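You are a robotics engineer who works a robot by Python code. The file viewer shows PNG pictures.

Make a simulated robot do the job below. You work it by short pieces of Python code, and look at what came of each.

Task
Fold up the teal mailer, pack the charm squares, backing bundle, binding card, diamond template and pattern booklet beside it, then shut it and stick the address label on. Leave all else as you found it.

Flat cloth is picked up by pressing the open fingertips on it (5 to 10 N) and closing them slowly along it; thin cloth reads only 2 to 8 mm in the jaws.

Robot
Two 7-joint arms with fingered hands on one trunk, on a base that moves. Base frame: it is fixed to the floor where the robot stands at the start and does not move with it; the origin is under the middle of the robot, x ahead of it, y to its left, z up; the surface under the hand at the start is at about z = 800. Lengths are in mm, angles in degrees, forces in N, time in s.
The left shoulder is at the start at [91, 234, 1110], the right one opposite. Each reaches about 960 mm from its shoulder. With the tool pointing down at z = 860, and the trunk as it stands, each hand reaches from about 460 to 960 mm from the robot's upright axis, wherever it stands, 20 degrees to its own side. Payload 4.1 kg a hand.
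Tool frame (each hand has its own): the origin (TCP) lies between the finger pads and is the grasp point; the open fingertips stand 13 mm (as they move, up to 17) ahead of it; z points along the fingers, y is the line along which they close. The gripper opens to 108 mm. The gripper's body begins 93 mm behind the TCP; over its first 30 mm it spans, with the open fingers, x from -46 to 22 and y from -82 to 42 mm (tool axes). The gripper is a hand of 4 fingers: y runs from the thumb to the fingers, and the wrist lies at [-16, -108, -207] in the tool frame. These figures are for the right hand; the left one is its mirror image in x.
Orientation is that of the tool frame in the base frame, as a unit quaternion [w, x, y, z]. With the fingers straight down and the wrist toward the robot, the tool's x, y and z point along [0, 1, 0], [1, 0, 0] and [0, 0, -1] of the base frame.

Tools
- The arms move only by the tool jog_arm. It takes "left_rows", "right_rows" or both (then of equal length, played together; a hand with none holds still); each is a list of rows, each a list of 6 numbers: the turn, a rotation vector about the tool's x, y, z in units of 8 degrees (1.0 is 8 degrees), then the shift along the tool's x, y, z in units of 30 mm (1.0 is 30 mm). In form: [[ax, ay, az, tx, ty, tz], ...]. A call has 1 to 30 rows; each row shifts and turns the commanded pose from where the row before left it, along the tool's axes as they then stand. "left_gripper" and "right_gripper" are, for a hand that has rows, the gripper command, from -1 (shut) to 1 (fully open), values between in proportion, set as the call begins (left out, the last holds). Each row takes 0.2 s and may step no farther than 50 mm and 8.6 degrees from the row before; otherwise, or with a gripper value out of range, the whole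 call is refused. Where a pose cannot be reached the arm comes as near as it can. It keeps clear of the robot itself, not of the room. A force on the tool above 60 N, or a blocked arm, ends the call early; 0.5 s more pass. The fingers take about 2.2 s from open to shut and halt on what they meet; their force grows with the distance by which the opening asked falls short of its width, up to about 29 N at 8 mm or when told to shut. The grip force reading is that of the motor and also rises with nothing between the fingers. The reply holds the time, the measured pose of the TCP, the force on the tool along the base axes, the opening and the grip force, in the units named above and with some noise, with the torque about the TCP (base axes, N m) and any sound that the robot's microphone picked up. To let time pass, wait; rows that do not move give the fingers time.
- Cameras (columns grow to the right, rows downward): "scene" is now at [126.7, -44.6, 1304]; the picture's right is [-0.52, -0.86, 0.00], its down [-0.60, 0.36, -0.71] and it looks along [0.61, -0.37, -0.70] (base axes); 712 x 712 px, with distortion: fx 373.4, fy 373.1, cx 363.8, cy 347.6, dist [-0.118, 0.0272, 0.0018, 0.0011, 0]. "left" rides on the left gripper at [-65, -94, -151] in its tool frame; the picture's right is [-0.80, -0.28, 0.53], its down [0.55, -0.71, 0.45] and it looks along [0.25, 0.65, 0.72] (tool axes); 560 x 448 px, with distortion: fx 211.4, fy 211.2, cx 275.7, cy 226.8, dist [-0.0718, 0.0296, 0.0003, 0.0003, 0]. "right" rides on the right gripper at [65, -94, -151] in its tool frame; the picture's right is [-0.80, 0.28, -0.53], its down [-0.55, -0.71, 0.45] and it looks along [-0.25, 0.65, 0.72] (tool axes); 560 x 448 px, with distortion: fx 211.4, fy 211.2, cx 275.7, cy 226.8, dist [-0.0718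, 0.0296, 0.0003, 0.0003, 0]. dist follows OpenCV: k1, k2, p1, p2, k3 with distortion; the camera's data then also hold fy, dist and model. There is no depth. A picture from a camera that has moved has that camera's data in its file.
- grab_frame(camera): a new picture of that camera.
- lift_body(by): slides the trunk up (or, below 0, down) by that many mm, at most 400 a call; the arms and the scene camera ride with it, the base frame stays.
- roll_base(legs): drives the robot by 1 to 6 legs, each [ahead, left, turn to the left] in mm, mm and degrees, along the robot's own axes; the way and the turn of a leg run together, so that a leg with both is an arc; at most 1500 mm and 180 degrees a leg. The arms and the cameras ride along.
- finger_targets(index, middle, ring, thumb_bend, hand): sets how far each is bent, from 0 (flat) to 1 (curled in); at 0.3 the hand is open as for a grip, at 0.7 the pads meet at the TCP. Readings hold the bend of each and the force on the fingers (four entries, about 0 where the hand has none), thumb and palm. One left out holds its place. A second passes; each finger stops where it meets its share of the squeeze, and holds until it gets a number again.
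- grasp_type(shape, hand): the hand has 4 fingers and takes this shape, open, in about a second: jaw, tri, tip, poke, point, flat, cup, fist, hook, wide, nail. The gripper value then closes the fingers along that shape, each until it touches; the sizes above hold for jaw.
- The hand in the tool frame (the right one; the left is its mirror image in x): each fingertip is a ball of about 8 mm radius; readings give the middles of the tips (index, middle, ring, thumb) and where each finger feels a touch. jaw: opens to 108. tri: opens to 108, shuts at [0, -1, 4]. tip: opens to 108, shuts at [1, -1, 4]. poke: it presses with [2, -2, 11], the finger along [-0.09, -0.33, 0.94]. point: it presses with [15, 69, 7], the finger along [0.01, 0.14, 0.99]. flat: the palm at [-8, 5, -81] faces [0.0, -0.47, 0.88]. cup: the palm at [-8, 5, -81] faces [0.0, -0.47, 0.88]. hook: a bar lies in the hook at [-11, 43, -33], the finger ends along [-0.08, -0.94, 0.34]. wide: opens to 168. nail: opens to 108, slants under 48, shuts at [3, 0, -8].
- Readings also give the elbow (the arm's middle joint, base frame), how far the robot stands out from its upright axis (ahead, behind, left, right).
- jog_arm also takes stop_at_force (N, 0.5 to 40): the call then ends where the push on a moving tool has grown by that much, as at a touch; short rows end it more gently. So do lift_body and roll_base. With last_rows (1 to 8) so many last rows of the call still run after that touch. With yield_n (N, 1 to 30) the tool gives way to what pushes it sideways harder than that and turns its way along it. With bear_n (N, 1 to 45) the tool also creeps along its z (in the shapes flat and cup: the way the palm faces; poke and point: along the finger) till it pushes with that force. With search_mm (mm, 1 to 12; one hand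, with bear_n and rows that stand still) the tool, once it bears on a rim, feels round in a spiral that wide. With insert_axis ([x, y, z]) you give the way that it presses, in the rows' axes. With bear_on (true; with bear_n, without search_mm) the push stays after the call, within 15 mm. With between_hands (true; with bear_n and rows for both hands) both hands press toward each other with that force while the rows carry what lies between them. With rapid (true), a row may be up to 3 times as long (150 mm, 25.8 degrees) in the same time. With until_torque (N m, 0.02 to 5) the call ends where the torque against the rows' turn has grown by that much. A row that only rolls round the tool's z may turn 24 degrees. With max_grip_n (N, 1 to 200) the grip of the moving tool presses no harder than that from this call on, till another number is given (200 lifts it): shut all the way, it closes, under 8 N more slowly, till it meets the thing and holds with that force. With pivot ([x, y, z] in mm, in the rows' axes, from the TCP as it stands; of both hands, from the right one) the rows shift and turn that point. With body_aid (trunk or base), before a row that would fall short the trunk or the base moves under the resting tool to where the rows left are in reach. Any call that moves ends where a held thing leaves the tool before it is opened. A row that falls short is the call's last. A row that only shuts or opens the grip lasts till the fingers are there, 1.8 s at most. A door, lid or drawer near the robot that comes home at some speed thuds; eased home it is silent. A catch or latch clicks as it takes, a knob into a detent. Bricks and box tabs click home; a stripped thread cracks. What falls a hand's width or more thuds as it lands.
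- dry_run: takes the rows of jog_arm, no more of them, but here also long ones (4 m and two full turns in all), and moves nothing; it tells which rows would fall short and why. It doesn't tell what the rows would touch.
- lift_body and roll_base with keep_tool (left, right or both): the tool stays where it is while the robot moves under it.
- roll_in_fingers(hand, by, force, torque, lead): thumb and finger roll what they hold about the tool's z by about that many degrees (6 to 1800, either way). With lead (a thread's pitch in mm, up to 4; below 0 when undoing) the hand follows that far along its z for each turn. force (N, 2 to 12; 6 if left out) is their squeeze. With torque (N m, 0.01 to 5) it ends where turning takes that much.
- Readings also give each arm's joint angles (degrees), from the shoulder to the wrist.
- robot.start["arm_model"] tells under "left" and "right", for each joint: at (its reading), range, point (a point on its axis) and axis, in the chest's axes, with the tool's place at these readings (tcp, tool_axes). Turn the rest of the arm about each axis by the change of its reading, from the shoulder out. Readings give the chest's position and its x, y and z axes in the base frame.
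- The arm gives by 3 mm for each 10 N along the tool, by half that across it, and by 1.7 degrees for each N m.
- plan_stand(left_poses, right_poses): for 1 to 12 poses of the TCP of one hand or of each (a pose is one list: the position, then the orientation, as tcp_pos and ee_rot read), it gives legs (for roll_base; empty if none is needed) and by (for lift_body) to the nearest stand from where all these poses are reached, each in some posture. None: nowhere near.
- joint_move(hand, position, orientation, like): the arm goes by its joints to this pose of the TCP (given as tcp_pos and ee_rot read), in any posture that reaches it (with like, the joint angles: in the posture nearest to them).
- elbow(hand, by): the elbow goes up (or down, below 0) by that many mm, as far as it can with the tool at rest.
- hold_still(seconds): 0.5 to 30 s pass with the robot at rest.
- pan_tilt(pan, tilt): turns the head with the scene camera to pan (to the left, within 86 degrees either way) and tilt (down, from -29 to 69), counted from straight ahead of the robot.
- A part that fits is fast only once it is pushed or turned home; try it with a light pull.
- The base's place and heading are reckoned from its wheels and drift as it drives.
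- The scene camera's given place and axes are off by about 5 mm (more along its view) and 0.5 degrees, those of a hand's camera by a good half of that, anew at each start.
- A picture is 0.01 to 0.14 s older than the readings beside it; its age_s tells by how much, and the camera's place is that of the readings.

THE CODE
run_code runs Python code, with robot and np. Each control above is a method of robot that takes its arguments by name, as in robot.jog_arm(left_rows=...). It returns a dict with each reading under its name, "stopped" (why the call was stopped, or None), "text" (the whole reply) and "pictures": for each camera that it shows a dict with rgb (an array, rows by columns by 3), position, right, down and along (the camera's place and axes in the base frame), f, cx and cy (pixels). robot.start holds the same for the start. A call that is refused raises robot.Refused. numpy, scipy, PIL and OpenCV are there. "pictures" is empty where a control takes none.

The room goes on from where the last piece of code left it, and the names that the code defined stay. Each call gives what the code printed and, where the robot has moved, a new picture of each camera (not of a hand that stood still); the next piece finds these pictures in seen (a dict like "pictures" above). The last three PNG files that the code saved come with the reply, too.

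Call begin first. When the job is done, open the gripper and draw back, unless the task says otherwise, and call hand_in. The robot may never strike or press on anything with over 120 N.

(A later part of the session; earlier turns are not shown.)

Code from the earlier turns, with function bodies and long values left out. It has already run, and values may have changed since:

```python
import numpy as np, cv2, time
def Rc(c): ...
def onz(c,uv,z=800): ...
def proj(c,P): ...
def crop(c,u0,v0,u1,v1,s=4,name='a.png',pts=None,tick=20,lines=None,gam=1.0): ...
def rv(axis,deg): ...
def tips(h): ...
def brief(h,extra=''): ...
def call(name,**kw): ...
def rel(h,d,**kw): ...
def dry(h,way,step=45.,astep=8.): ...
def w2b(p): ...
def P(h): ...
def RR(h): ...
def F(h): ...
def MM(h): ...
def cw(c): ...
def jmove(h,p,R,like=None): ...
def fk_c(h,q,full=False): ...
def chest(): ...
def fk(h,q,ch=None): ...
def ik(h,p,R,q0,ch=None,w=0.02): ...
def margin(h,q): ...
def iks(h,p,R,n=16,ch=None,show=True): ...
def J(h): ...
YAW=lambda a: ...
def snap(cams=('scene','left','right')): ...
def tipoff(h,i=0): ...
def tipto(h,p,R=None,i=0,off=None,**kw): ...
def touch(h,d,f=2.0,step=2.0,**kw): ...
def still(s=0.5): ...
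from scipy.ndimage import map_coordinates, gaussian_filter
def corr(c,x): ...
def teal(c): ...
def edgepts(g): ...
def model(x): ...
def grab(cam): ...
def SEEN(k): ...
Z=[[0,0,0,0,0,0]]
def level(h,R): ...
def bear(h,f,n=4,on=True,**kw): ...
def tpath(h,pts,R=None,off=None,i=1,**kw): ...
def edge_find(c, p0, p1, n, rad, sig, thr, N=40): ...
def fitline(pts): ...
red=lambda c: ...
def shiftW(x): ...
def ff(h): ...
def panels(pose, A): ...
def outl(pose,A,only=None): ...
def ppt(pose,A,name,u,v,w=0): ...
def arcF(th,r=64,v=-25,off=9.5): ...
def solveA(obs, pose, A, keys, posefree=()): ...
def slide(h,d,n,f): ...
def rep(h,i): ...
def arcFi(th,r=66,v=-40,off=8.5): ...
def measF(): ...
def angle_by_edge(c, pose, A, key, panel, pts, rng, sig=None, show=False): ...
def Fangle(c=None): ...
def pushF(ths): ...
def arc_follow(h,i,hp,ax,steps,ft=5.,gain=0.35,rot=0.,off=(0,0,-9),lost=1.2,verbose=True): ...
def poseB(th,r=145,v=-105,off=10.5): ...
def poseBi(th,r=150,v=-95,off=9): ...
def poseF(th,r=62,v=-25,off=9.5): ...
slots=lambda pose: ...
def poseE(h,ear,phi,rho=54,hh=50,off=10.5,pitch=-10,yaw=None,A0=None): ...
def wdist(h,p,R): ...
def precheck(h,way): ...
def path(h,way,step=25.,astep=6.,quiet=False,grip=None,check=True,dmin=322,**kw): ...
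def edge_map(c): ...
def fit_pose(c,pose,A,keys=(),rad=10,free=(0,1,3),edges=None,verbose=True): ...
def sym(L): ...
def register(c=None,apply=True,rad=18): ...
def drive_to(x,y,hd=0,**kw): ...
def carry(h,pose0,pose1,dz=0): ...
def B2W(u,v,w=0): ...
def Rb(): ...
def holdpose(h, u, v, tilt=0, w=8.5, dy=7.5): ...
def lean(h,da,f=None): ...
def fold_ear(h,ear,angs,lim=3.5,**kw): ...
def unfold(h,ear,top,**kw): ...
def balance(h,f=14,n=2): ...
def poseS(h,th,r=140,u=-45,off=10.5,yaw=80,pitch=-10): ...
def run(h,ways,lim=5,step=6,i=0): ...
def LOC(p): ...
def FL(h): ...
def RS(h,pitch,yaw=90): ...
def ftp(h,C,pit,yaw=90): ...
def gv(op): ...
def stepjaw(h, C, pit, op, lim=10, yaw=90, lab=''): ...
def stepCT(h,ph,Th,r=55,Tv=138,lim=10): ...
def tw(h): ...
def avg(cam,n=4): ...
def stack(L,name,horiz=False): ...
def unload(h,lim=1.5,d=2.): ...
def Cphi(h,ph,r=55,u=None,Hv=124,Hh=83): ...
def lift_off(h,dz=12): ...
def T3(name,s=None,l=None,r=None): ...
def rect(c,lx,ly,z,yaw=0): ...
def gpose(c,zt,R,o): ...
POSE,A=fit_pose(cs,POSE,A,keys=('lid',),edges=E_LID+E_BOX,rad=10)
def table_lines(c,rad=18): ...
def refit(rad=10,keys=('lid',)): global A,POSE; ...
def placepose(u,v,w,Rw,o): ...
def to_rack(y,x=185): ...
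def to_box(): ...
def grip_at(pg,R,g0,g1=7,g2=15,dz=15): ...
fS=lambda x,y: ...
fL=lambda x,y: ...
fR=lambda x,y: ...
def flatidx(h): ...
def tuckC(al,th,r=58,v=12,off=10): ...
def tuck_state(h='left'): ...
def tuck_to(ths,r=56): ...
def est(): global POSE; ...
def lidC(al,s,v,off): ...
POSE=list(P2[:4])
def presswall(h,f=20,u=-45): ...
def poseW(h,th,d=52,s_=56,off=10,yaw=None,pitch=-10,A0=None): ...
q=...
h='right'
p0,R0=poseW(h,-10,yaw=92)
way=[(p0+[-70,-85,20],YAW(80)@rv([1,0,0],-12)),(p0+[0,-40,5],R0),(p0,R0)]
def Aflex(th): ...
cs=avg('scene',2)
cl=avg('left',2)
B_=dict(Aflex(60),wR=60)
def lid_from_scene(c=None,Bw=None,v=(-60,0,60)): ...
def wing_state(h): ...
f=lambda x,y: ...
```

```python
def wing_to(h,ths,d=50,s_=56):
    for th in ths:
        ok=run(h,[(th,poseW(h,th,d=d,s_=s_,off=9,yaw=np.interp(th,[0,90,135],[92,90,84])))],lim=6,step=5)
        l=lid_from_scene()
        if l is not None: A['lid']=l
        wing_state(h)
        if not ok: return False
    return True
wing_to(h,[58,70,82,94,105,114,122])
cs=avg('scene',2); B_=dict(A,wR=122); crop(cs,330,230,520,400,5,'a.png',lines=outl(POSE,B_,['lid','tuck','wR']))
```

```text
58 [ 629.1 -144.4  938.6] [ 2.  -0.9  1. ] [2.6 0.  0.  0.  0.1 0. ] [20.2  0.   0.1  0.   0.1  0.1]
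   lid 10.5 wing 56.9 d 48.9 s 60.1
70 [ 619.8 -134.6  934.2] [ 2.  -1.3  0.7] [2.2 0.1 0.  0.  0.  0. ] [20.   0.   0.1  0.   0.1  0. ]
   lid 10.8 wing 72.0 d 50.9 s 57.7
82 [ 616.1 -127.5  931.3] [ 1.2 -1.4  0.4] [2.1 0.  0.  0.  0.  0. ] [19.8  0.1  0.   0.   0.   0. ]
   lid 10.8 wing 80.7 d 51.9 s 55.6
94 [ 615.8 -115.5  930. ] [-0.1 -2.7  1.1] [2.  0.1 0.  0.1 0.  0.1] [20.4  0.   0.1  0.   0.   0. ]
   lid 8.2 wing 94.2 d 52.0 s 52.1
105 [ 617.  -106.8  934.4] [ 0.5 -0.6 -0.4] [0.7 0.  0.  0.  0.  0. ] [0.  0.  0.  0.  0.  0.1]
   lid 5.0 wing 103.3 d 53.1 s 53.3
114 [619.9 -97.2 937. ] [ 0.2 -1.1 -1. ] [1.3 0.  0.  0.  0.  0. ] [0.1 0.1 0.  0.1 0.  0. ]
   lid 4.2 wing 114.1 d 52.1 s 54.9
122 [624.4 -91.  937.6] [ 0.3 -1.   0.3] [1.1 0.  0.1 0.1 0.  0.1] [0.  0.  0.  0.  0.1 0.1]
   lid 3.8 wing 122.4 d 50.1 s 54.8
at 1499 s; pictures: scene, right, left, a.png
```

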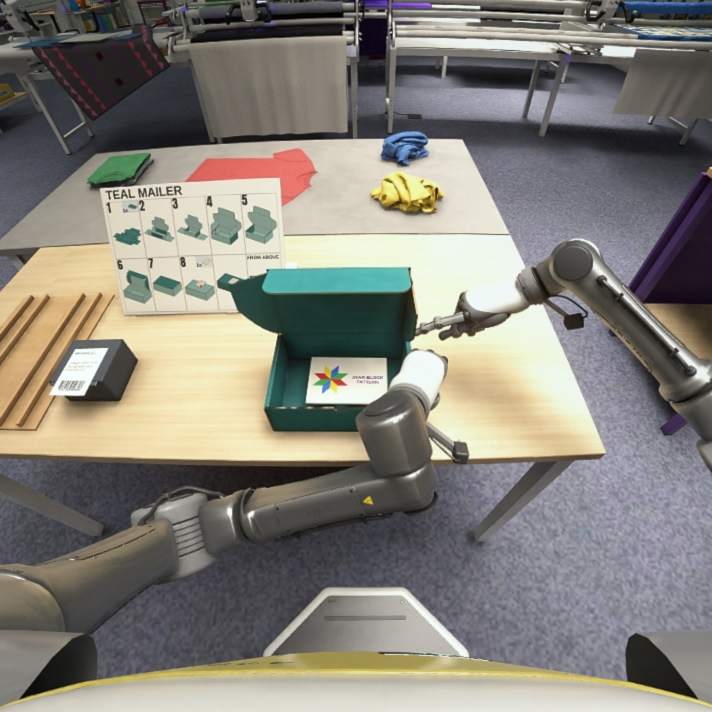

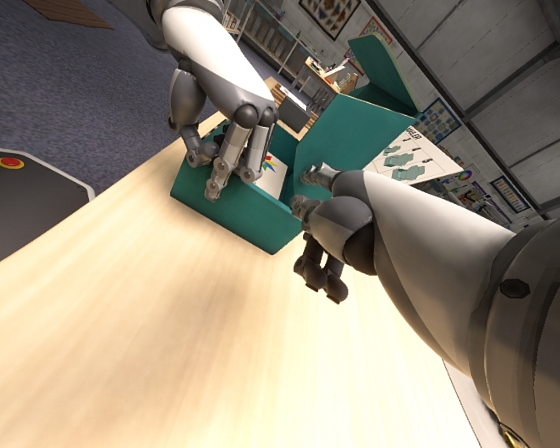

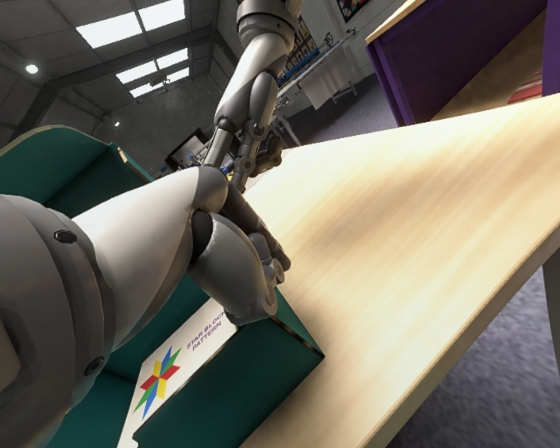

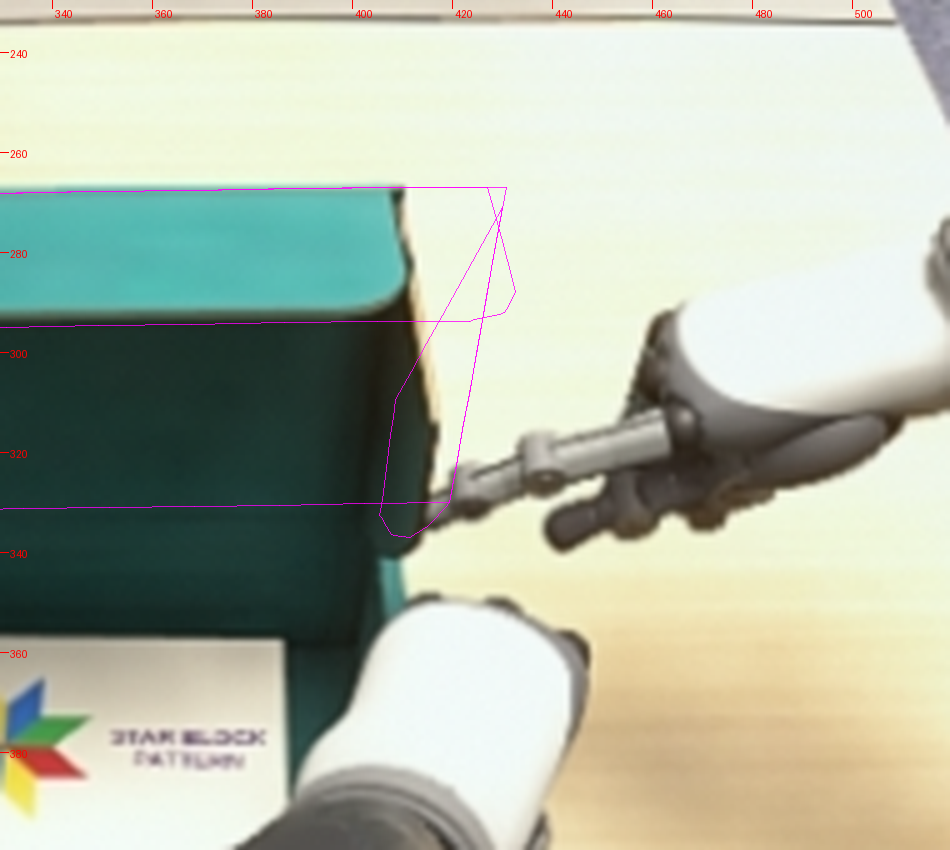

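```python
brief('left'); print(LOC(tips('left'))[0])
rel('left',[-4,-3,45],step=8,check=False,stop_at_force=5)
rel('right',[0,-25,0],step=6)
path('left',[(np.array([520,40,975.]),YAW(-55)@rv([1,0,0],-15)),(np.array([520,150,975.]),YAW(-80))],step=20)
call('grasp_type',shape='jaw',hand='left'); call('jog_arm',left_rows=Z*6,left_gripper=gv(36)); still(0.5)
cs=avg('scene',2); crop(cs,200,240,480,450,4,'a.png',tick=10)
```

```text
L t=1498.8 p=[ 547.6 -113.6  871.6] F=[-0.1  0.2  0.7] w=0.0 ff=[0.  0.  0.  0.  0.1 0.1] J=[ 26   9 -67 111 -22 -77  58] 
[ -42.7 -123.2   67. ]
L t=1501.0 p=[ 544.1 -116.3  915.9] F=[ 0.  -0.4 -0.4] w=0.0 ff=[0.  0.1 0.  0.  0.1 0. ] J=[ 28   7 -65 116 -20 -84  54] err=[ 0.5  0.3 -0.7] 0.0deg
R t=1502.4 p=[ 629.5 -213.5  894.4] F=[0.6 0.3 0. ] w=35.0 ff=[0.  0.1 0.  0.  0.  0. ] J=[ 32  48 -25 103  94 -75 -48] err=[-2.1 -0.3 -0.2] 0.0deg
L t=1506.4 p=[519.3 148.9 972.5] F=[-0.4  0.3 -0.2] w=0.0 ff=[0.1 0.1 0.1 0.  0.  0.1] J=[ 44  64 -46 136  82 -61  -6] err=[-0.7 -1.1 -2.5] 0.3deg
at 1511 s; pictures: scene, right, left, a.png
```

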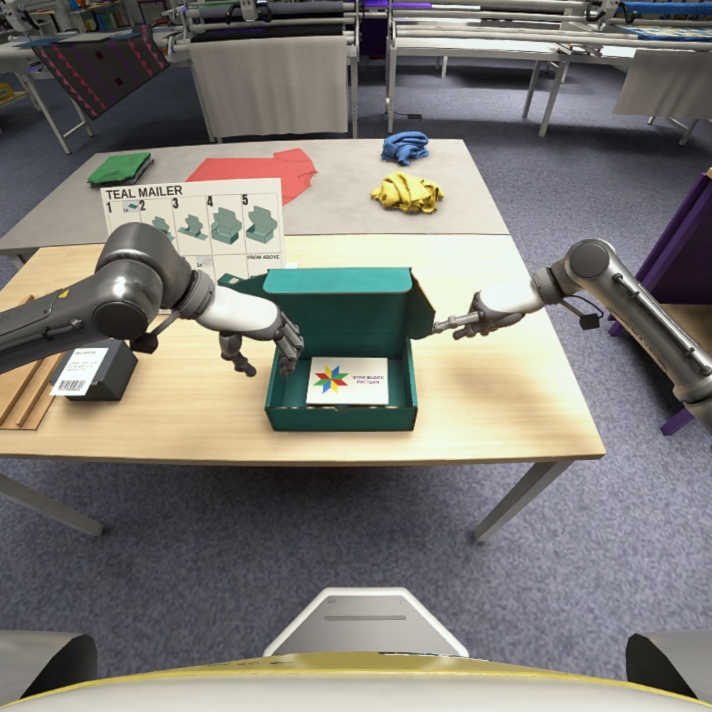

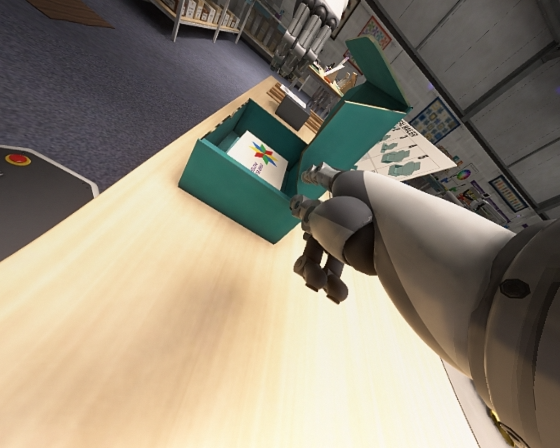

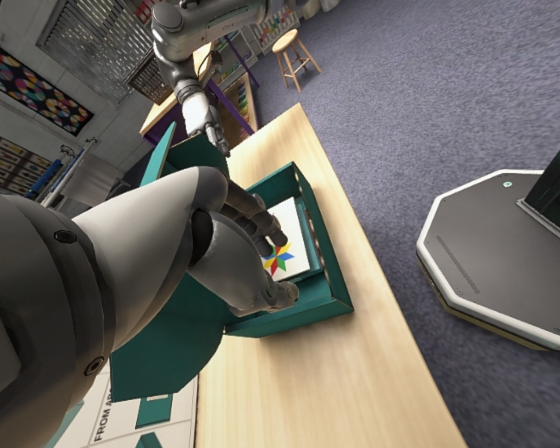

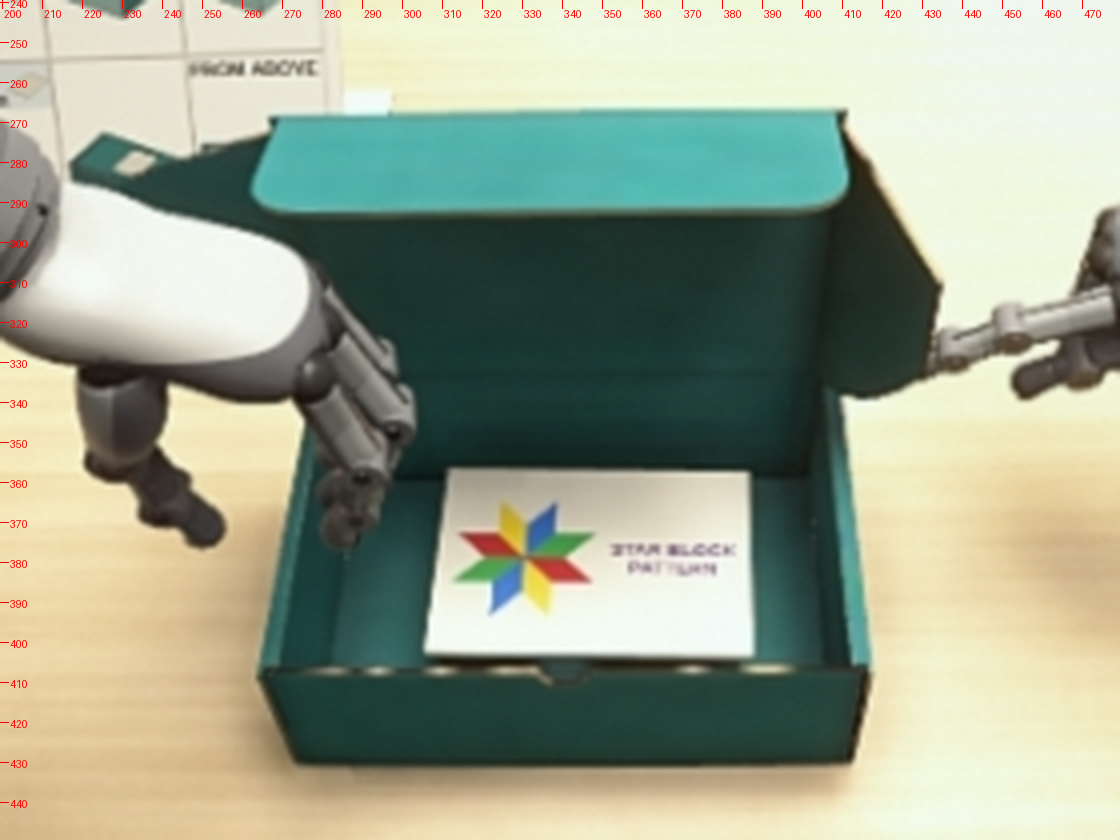

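```python
f=lambda x,y:(200+x/4-.5,240+y/4-.5)
obs=[(cs,'base',(-86,129.5),f(294,766)),(cs,'base',(-86,-129.5),f(853,763)),(cs,'wR',(298,-189.5),f(941,285)),(cs,'lid',(332,-117),f(848,111)),(cs,'lid',(332,117),f(269,119)),(cs,'tuck',(407,0),f(552,212))]
P2,A2=solveA(obs,[590,38,802,0.4],dict(A,wR=60),['lid','tuck','wR'],posefree=(0,1,3)); POSE=list(P2[:4]); A.update(A2)
def pinchwall(h,u=-25,w=52,f=18):
    s=1 if h=='left' else -1; R=RS(h,0); p=B2W(u,s*124.3,w)
    path(h,[(p+[0,0,70],R),(p,R)],step=12,stop_at_force=4)
    call('jog_arm',**{h+'_rows':Z*5,h+'_gripper':-1},max_grip_n=30); still(0.6); brief(h); print(tw(h))
    bear(h,f,n=6)
pinchwall('left')
```

```text
{'lid': 2.9, 'tuck': 77.1, 'wR': 61.3} [588.   40.2 802.   -0.1   0.    0. ] res [ 0.7 -0.1  0.5  0.2 -0.  -0.1 -0.1  0.2  0.4 -0.2 -1.1  0.1]
L t=1516.5 p=[563.2 164.5 853.2] F=[-0.   0.1 -0.3] w=35.7 ff=[0.  0.1 0.  0.  0.  0.1] J=[ 41  57 -53 117  85 -58 -33] err=[-0.1 -0.1 -0.8] 0.3deg
L t=1519.7 p=[562.7 166.2 854.3] F=[ 0.6 -0.7  0.2] w=3.0 ff=[17.2  6.   5.   0.  27.5  0. ] J=[ 41  57 -53 117  85 -58 -34] 
[[-10.5, 2.3, 4.2], [10.1, 1.9, 4.5], [26.9, 1.6, 0.6], [0.5, -7.5, 3.0]]
L t=1521.4 p=[563.9 164.7 852.9] F=[-3.7  1.7 17.5] w=3.1 ff=[18.9  7.1  5.   0.1 32.3  0.1] J=[ 41  57 -53 117  85 -58 -34]
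at 1521 s; pictures: scene, left
```

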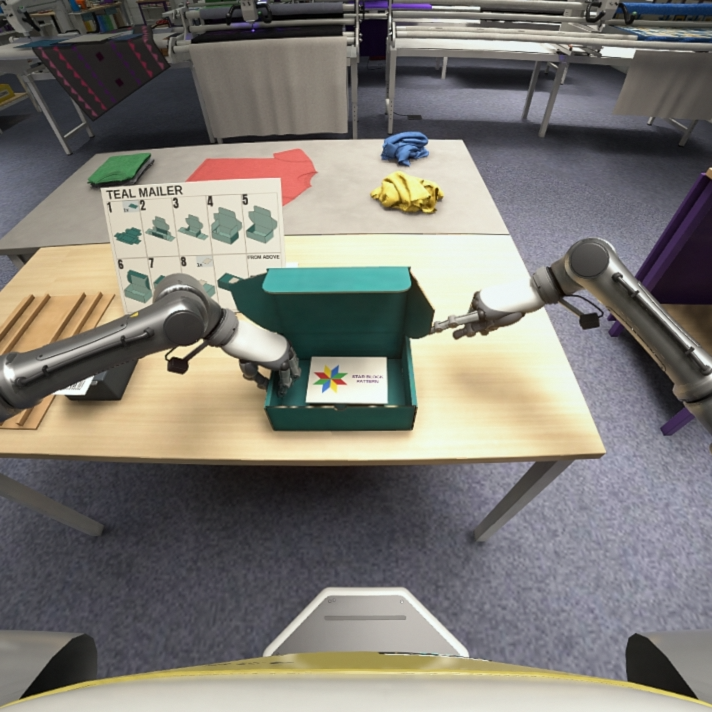

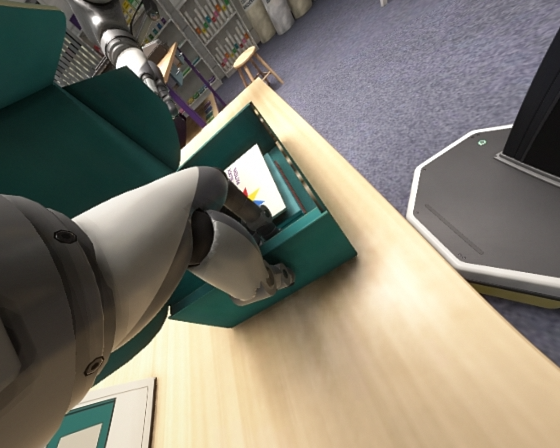

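```python
h='right'
ok=wing_to(h,[66,80,94,106,117,126]); still(1.5)
cs=avg('scene',2); crop(cs,310,240,500,400,5,'a.png',lines=outl(POSE,dict(A,wR=126),['lid','tuck','wR']))
for th in (112,98,84):
    run(h,[(th,poseW(h,th,d=50,off=9,yaw=88))],lim=6,step=6); A['lid']=lid_from_scene()
rel(h,[0,-25,0],step=8); still(0.7)
cs=avg('scene',2); cl=avg('left',2); A['lid']=lid_from_scene(cs); print(A['lid'])
crop(cs,310,240,500,400,5,'b.png',lines=outl(POSE,dict(A,wR=90),['lid','tuck','wR']),tick=10)
crop(cl,40,40,240,200,5,'c.png',lines=outl(POSE,dict(A,wR=90),['lid','tuck','wR']),tick=10,gam=0.7)
```

```text
66 [ 628.7 -107.6  940.3] [ 0.1 -0.1 -0.6] [0.1 0.  0.  0.  0.  0. ] [19.   7.2  5.   0.  32.2  0. ]
   lid 3.0 wing 62.8 d 49.7 s 56.5
80 [620.3 -93.5 937. ] [ 0.8 -0.7  0.3] [1.  0.  0.  0.  0.1 0. ] [18.8  7.3  5.   0.  32.3  0.1]
   lid 3.8 wing 81.1 d 50.0 s 54.2
94 [619.9 -84.5 939.5] [ 1.1 -0.6 -0.9] [1.5 0.  0.  0.  0.  0. ] [18.8  7.2  5.1  0.  32.3  0. ]
   lid 3.8 wing 91.6 d 47.9 s 56.8
106 [617.  -72.5 938.1] [-0.3 -1.9  0. ] [2.  0.  0.1 0.  0.  0.1] [18.7  7.2  5.   0.  32.4  0. ]
   lid 4.2 wing 105.1 d 50.1 s 56.0
117 [617.9 -60.9 938.4] [-0.9 -2.3  0. ] [2.3 0.1 0.  0.1 0.1 0.1] [18.8  7.2  5.   0.  32.4  0. ]
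   lid 4.0 wing 117.6 d 51.8 s 56.0
126 [621.6 -54.4 939. ] [-0.7 -2.8  0.4] [2.5 0.  0.1 0.  0.  0. ] [18.9  7.2  4.9  0.  32.1  0. ]
   lid 3.2 wing 125.5 d 51.4 s 55.8
112 [618.9 -65.8 938.8] [ 0.4 -1.3 -0.4] [0.9 0.1 0.  0.  0.  0. ] [19.   7.3  4.9  0.1 32.1  0. ]
98 [619.7 -77.6 940.4] [-0.4 -1.1  0.4] [0.6 0.  0.  0.  0.1 0.1] [18.9  7.3  4.9  0.1 32.1  0. ]
84 [621.7 -91.  939.7] [ 0.3 -0.2  1.2] [0.  0.  0.  0.1 0.  0. ] [19.   7.3  5.   0.1 32.   0. ]
R t=1535.0 p=[ 630.3 -215.7  897.4] F=[0.5 0.1 0.6] w=35.3 ff=[0.  0.  0.1 0.  0.  0. ] J=[ 33  48 -25 101  95 -77 -50] err=[ 0.6 -1.   1.4] 0.0deg
1.75
at 1536 s; pictures: scene, a.png, b.png, c.png
```

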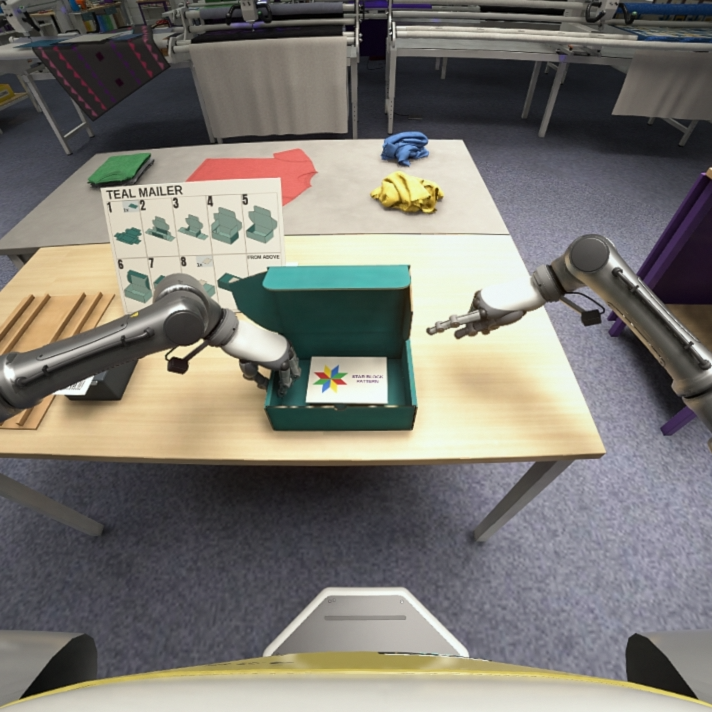

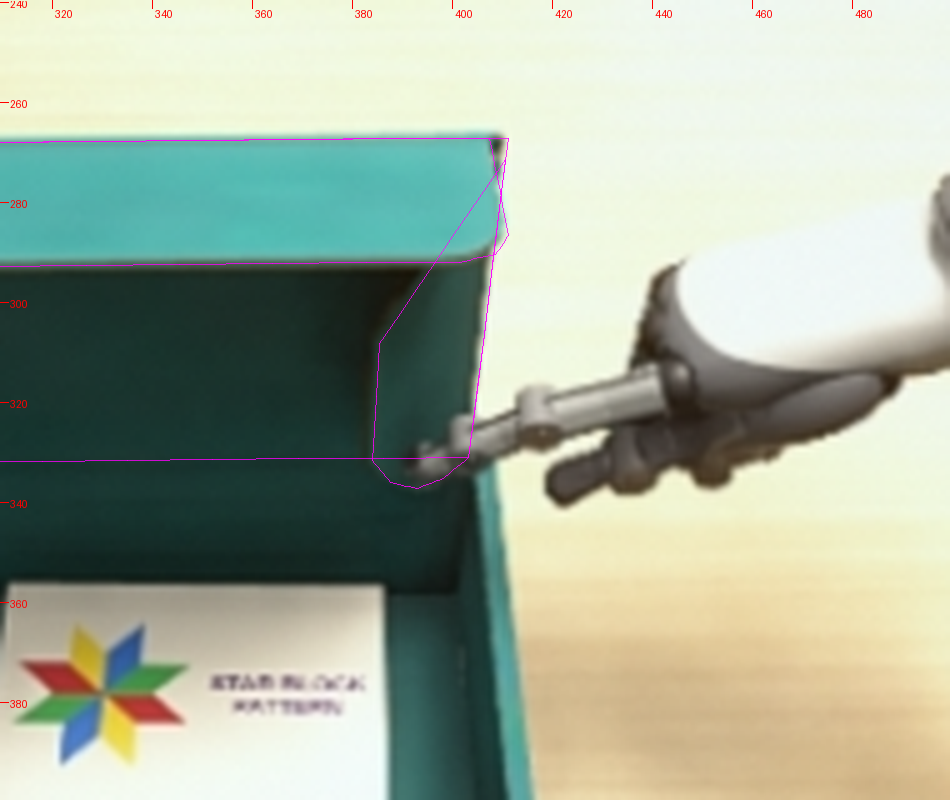

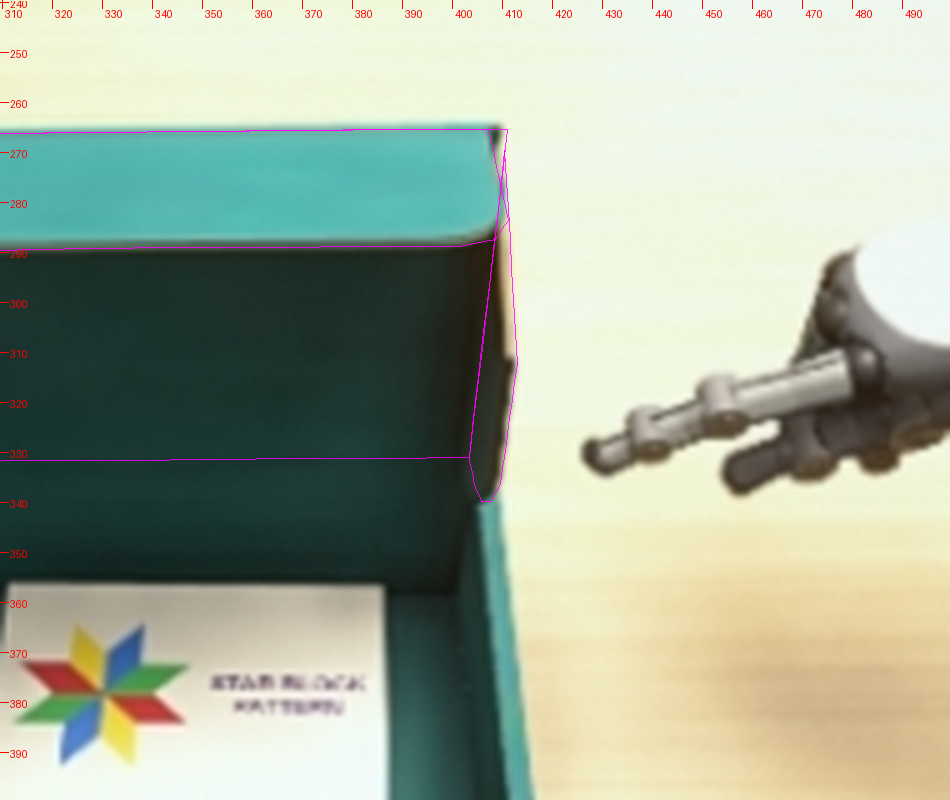

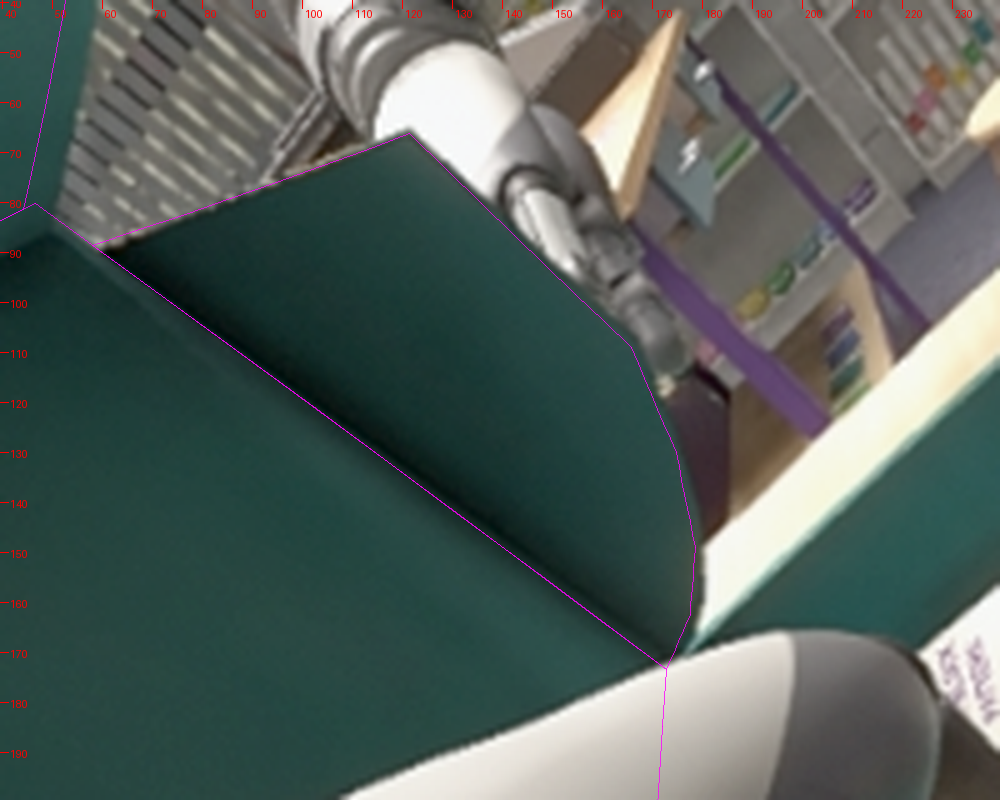

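```python
import inspect
print(POSE,A)
c=grab('scene')
from PIL import Image
Image.fromarray(c['rgb']).save('s.png')
for hh in ['left','right']: print(hh,P(hh).round(1),RR(hh).round(2).tolist(),np.round(J(hh),0))
```

```text
[np.float64(587.9752631513729), np.float64(40.18796676709148), 802, np.float64(-0.1291433719567838)] {'F': 90.5, 'B': 90.0, 'lid': 1.75, 'eFR': 90, 'eBR': 90, 'eBL': 90, 'eFL': 90, 'oL': 90, 'sL': 90, 'iL': 90, 'oR': 90, 'sR': 90, 'iR': 90, 'tuck': np.float64(77.13667953512397), 'wR': np.float64(61.337817957467024)}
left [564.  164.7 852.7] [[1.0, -0.0, 0.01], [-0.0, -1.0, -0.0], [0.01, 0.0, -1.0]] [ 41.  57. -53. 117.  85. -58. -34.]
right [ 630.1 -215.3  897.5] [[-1.0, 0.04, 0.0], [0.04, 0.98, 0.17], [0.01, 0.17, -0.98]] [ 33.  48. -25. 101.  95. -77. -50.]
at 1536 s; pictures: s.png
```

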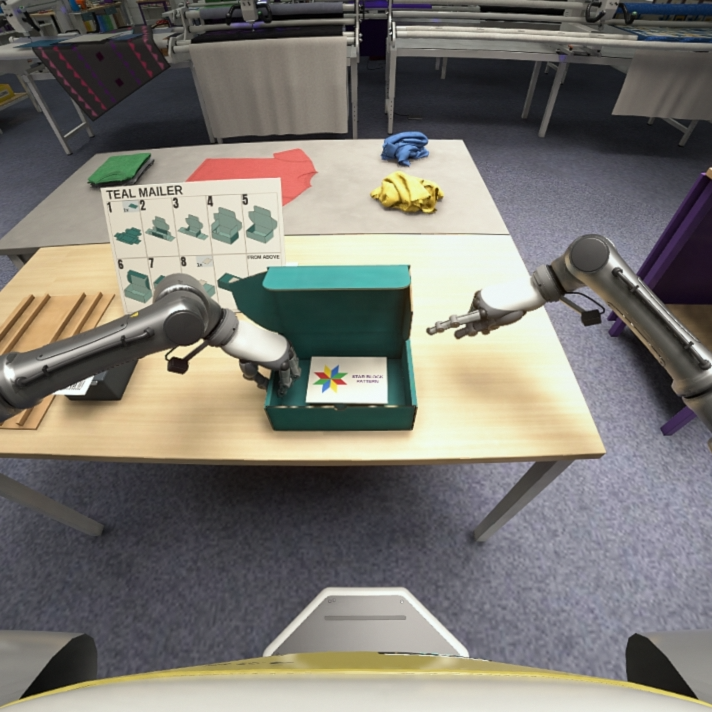

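```python
h='right'
rel(h,[-20,-30,30],step=15,stop_at_force=4)
call('grasp_type',shape='jaw',hand=h)
call('jog_arm',right_rows=Z*5,right_gripper=gv(36)); still(1.0)
R=RS(h,0); p=B2W(-50,-124.3,52)
print(p, wdist(h,p,R) if True else '')
path(h,[(p+[-20,-40,110],R),(p+[0,0,70],R)],step=15,stop_at_force=4)
brief(h); print(tips(h))
c=avg('scene',2); crop(c,200,220,520,460,s=3,name='a.png')
```

```text
R t=1538.0 p=[ 608.5 -245.4  926.3] F=[-1.1  0.5  0. ] w=35.3 ff=[0.  0.  0.1 0.  0.  0.1] J=[ 31  53 -21 106  99 -78 -49] err=[-1.7 -0.1 -1.2] 0.0deg
[537.7 -84.  854. ] 468.24079604194714
R t=1551.8 p=[537.7 -84.9 924.7] F=[ 0.8  0.1 -0.8] w=35.4 ff=[0.  0.  0.  0.  0.  0.1] J=[ 37  43 -38 125  77 -78 -20] err=[ 0.  -0.9  0.7] 0.4deg
R t=1551.8 p=[537.7 -84.9 924.7] F=[ 0.8  0.1 -0.8] w=35.4 ff=[0.  0.  0.  0.  0.  0.1] J=[ 37  43 -38 125  77 -78 -20] 
[[ 529.1  -59.2  921.3]
 [ 548.3  -59.   920.3]
 [ 565.9  -59.3  924.6]
 [ 539.7 -112.   921.5]]
at 1552 s; pictures: scene, right, a.png
```

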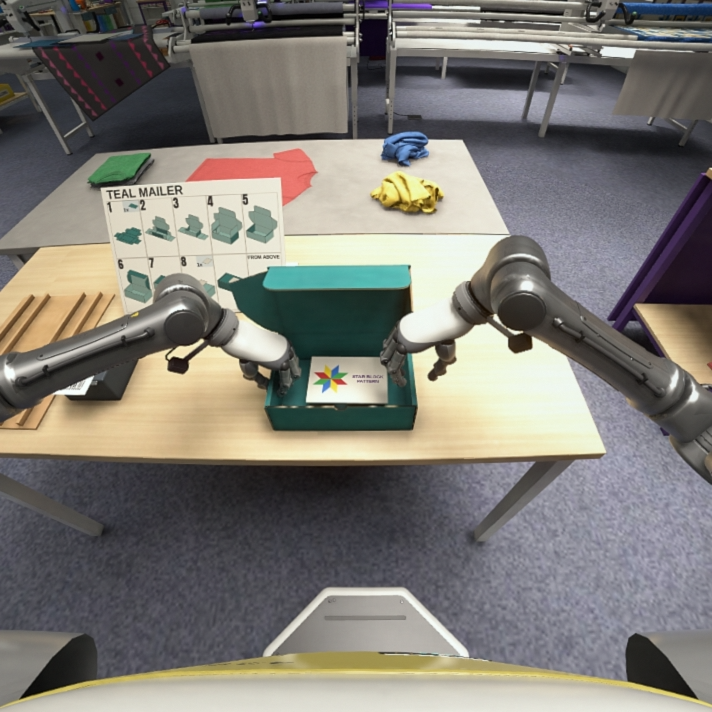

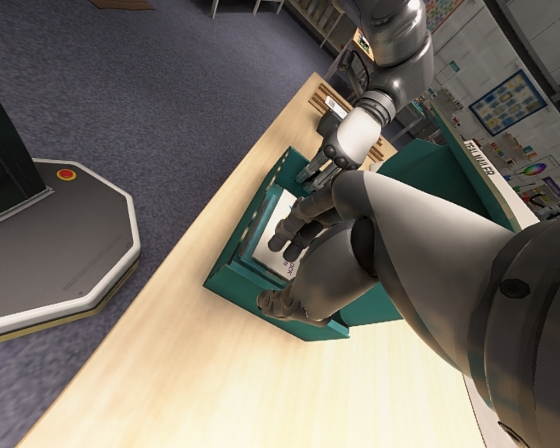

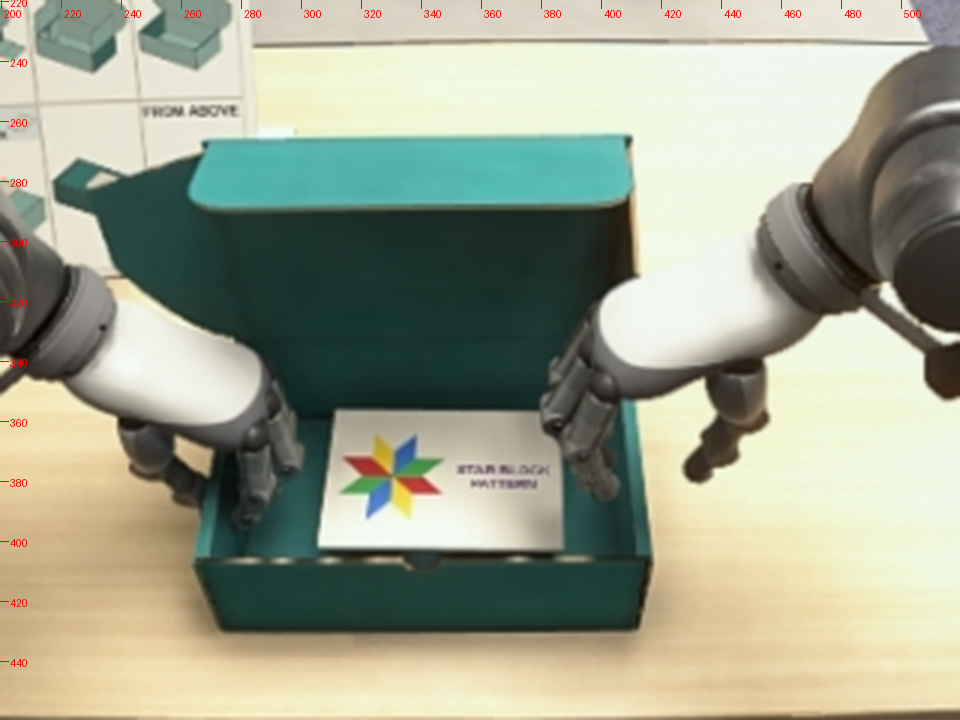

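```python
print(LOC(onz(c,(386,380),850)), LOC(onz(c,(308,380),850)))
pinchwall('right',u=-48,w=54,f=20)
brief('right'); brief('left')
```

```text
[ -7.  -80.4  48. ] [-5.9 66.3 48. ]
R t=1555.3 p=[538.3 -83.8 856. ] F=[ 0.9  0.1 -0.1] w=35.4 ff=[0.1 0.  0.  0.  0.  0. ] J=[ 33  41 -43 120  71 -74 -26] err=[-1.4  0.2 -0. ] 0.3deg
R t=1558.4 p=[538.7 -84.  856.1] F=[1.2 0.6 0.7] w=3.8 ff=[15.7  7.9  4.8  0.1 28.1  0. ] J=[ 33  41 -42 120  71 -74 -26] 
[[12.0, 5.7, 4.2], [-8.8, 6.7, 4.4], [-27.2, 6.2, -0.5], [1.2, -3.8, 2.8]]
R t=1560.1 p=[539.2 -84.2 855.1] F=[-1.4 -2.1 19.4] w=5.3 ff=[13.  11.4  4.9  0.  30.8  0.1] J=[ 33  41 -43 120  71 -73 -26] 
R t=1560.1 p=[539.2 -84.2 855.1] F=[-1.4 -2.1 19.4] w=5.3 ff=[13.  11.4  4.9  0.  30.8  0.1] J=[ 33  41 -43 120  71 -73 -26] 
L t=1560.1 p=[563.3 164.5 851.7] F=[ 0.2 -0.5 17.8] w=3.3 ff=[19.4  8.2  4.2  0.  31.6  0. ] J=[ 41  56 -53 116  85 -58 -34]
at 1560 s; pictures: scene, right
```

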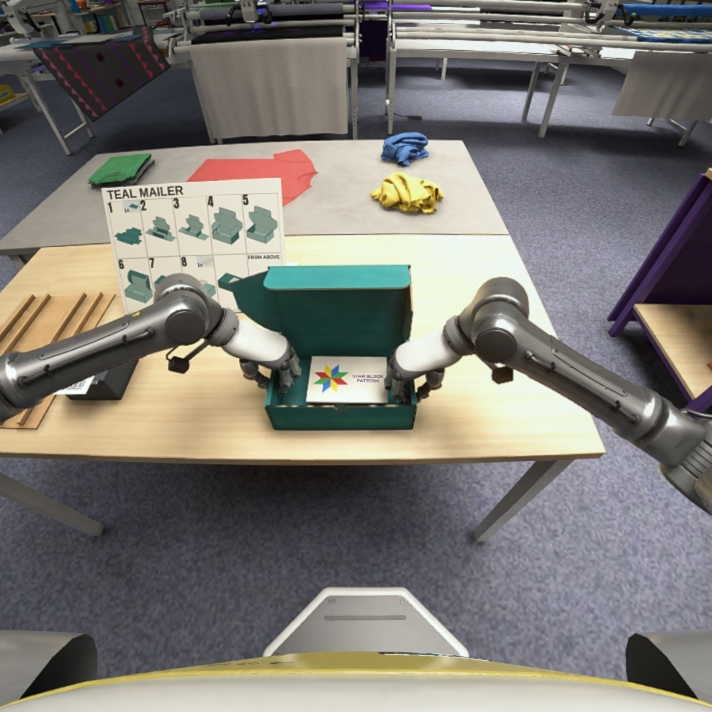

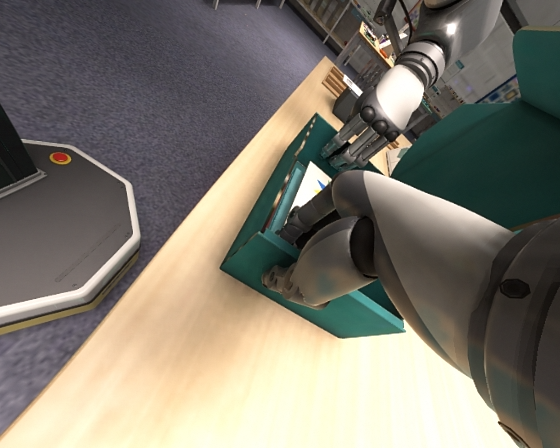

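```python
h='left'
unload(h)
call('jog_arm',left_rows=Z*6,left_gripper=gv(36)); still(0.8); brief(h)
lift_off(h,12)
rel(h,[0,0,70],step=12,stop_at_force=4)
rel(h,[-10,110,10],step=20,stop_at_force=4)
flatidx(h)
A['wR']=90
for th,yaw in [(-10,92),(0,92),(45,91),(90,90),(126,85)]:
    p,R=poseW(h,th,d=50,s_=56,off=9,yaw=yaw)
    print(th,p.round(),(p+R@tipoff(h,0)).round(),'wrist',(p+R@np.array([16,-108,-207])).round(),round(wdist(h,p,R)), 'hand x max',(p+R@np.array([51,0,-100])).round())
brief('right')
```

```text
L t=1563.0 p=[563.4 165.5 853.1] F=[ 2.6 -1.6 -0.3] w=2.9 ff=[18.3  7.4  3.4  0.  27.8  0. ] J=[ 41  57 -53 117  85 -58 -34] 
L t=1567.5 p=[563.8 165.6 851.4] F=[ 0.7 -0.5  0.5] w=34.3 ff=[0.1 0.  0.  0.1 0.  0. ] J=[ 41  57 -53 117  85 -58 -34] 
L t=1568.8 p=[562.6 165.3 863.4] F=[-1.4 -0.6 -0.8] w=34.3 ff=[0.  0.  0.  0.  0.1 0.1] J=[ 42  57 -53 118  86 -59 -33] err=[-1.2 -0.3  0. ] 0.0deg
L t=1572.1 p=[564.3 165.6 935.2] F=[ 0.5  0.2 -0.8] w=34.3 ff=[0.  0.  0.  0.  0.1 0.1] J=[ 46  61 -48 122  92 -63 -29] err=[1.7 0.4 1.8] 0.0deg
L t=1577.0 p=[553.2 274.7 945. ] F=[0.2 0.3 1.2] w=34.3 ff=[0.  0.  0.  0.  0.1 0. ] J=[ 39  73 -41 120 105 -64 -45] err=[-1.1 -0.9 -0.2] 0.0deg
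[[-12.6, 102.9, -26.4], [11.7, -17.1, -21.8], [26.4, -21.3, -32.3], [-14.0, 52.7, -29.8]]
-10 [704. 301. 899.] [688. 205. 943.] wrist [ 726.  442. 1084.] 653 hand x max [756. 316. 997.]
0 [696. 303. 898.] [680. 207. 942.] wrist [ 717.  445. 1083.] 646 hand x max [747. 319. 997.]
45 [656. 295. 897.] [642. 199. 941.] wrist [ 675.  437. 1082.] 606 hand x max [707. 312. 996.]
90 [633. 263. 897.] [621. 166. 940.] wrist [ 650.  405. 1082.] 573 hand x max [684. 280. 995.]
126 [629. 232. 897.] [625. 135. 941.] wrist [ 633.  376. 1082.] 550 hand x max [678. 254. 995.]
R t=1581.2 p=[540.6 -84.6 853.7] F=[-1.4 -2.9 19.9] w=6.4 ff=[19.8 11.8  3.9  0.  32.5  0.1] J=[ 33  41 -43 120  71 -73 -26]
at 1581 s; pictures: scene, left
```

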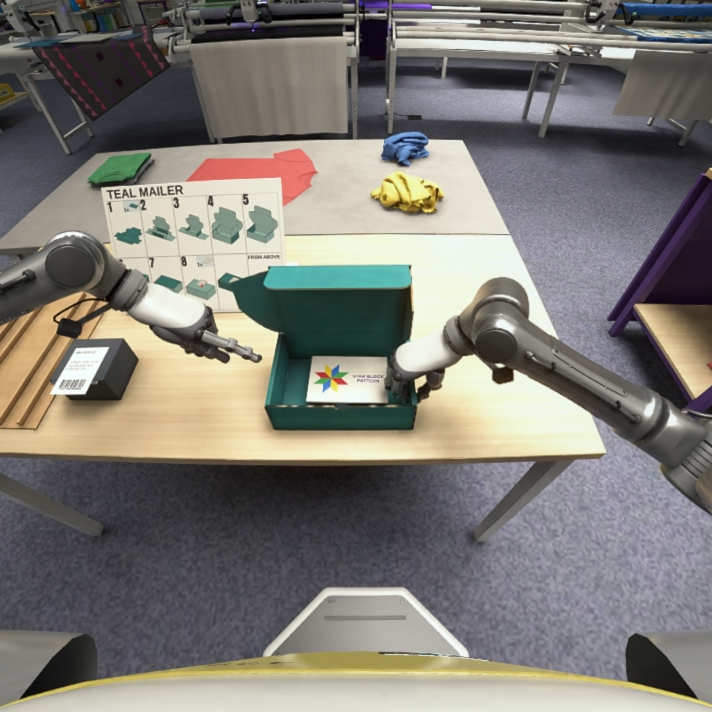

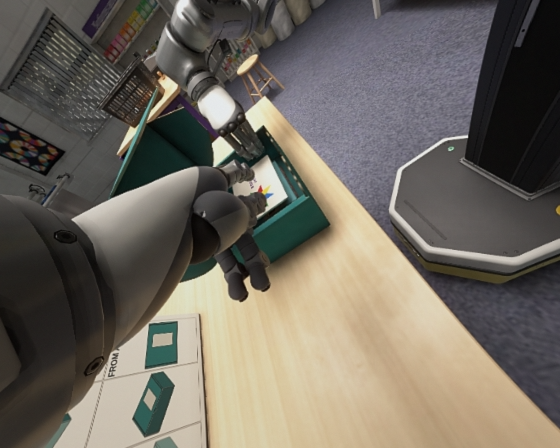

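```python
h='left'
p,R=poseW(h,-10,d=50,s_=56,off=11,yaw=92)
p1=p+[0,55,0]
print(dry(h,[(p1+[-120,10,25],R),(p1,R),(p,R)]))
path(h,[(p1+[-120,10,25],R),(p1,R)],step=15,stop_at_force=4)
print(tips(h)[0])
c=avg('scene',2); crop(c,100,200,420,440,s=3,name='a.png',lines=None)
```

```text
every row is in reach
left fingertips at the last pose, as now bent (base frame): [[488.0, -387.0, 942.0], [547.0, -283.0, 917.0], [563.0, -282.0, 926.0], [503.0, -340.0, 937.0]]
{'stopped': None, 'text': 'every row is in reach\nleft fingertips at the last pose, as now bent (base frame): [[488.0, -387.0, 942.0], [547.0, -283.0, 917.0], [563.0, -282.0, 926.0], [503.0, -340.0, 937.0]]', 'every row is in reach': '', 'left fingertips at the last pose, as now bent (base frame)': [[488.0, -387.0, 942.0], [547.0, -283.0, 917.0], [563.0, -282.0, 926.0], [503.0, -340.0, 937.0]], 'pictures': {}}
L t=1590.7 p=[706.5 356.5 898.6] F=[-0.2 -0.4  0.2] w=35.5 ff=[0.  0.  0.  0.1 0.1 0. ] J=[ 50  54 -39  65 115 -84 -81] err=[ 0.2  1.  -0.1] 0.3deg
[690.7 258.7 942.1]
at 1591 s; pictures: scene, left, a.png
```

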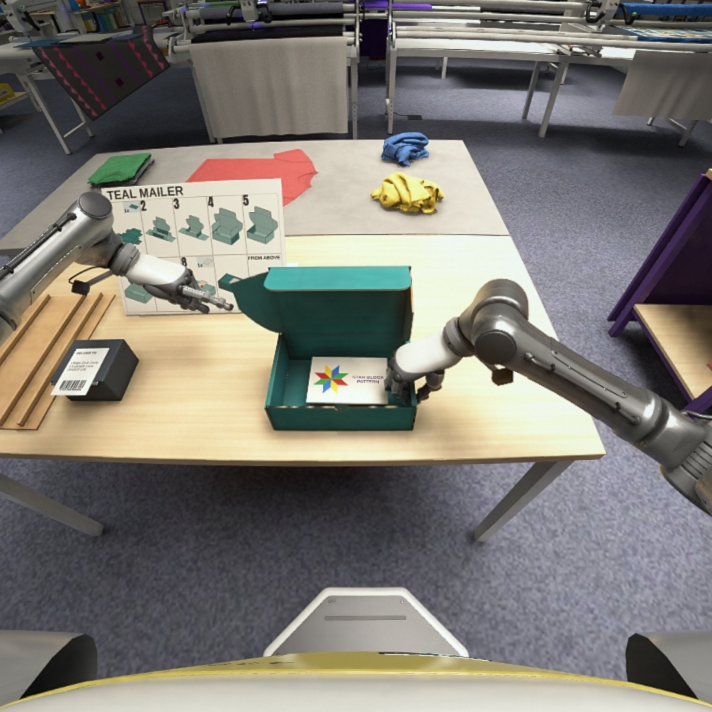

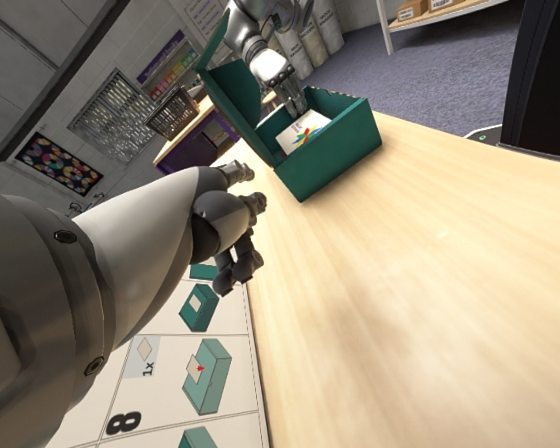

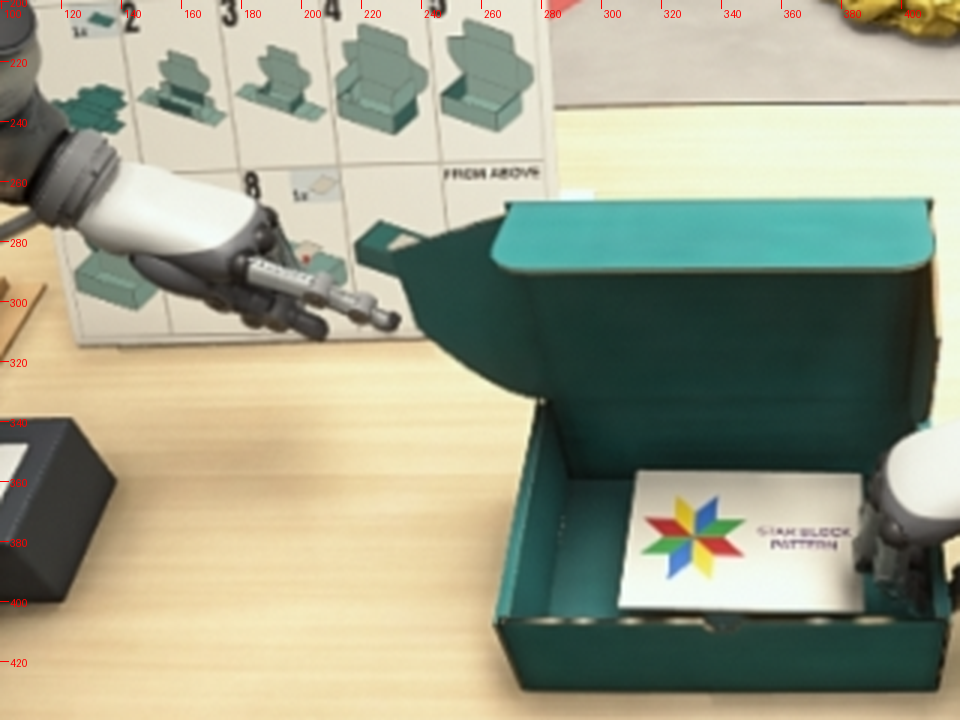

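```python
h='left'
r=path(h,[(p,R)],step=8,stop_at_force=3); print(tips(h)[0],ff(h))
if not r['stopped']:
    wing_to(h,[0,12,25,40])
c=avg('scene',2); crop(c,160,220,460,450,s=3,name='a.png')
```

```text
L t=1593.5 p=[706.2 301.  899.8] F=[ 0.5 -0.7 -0.5] w=35.5 ff=[0.1 0.  0.  0.1 0.1 0.1] J=[ 50  53 -41  73 113 -78 -74] err=[-0.1  0.5  1.1] 0.3deg
[690.3 203.2 943.3] [0.1 0.  0.  0.1 0.1 0.1]
0 [679.5 206.  942.3] [-0.2 -0.9  0. ] [0.3 0.1 0.1 0.  0.1 0.1] [20.4 11.7  3.8  0.1 32.   0. ]
   lid 1.8 wing 0.2 d 49.0 s 56.1
12 [669.6 208.9 943.1] [ 1.1 -0.9 -0.1] [1.1 0.  0.  0.  0.  0.1] [20.4 11.8  3.8  0.  32.1  0. ]
   lid 5.8 wing 6.6 d 51.2 s 57.1
25 [656.2 208.2 940.2] [2.9 0.8 0.5] [2.9 0.1 0.  0.1 0.1 0. ] [20.4 11.5  3.7  0.  32.3  0.1]
   lid 11.2 wing 15.9 d 50.6 s 56.3
40 [639.2 201.2 936.8] [3.5 0.8 1. ] [3.6 0.  0.  0.  0.  0. ] [20.3 11.7  4.1  0.  32.4  0.4]
   lid 12.0 wing 36.9 d 48.4 s 56.6
at 1599 s; pictures: scene, left, a.png
```

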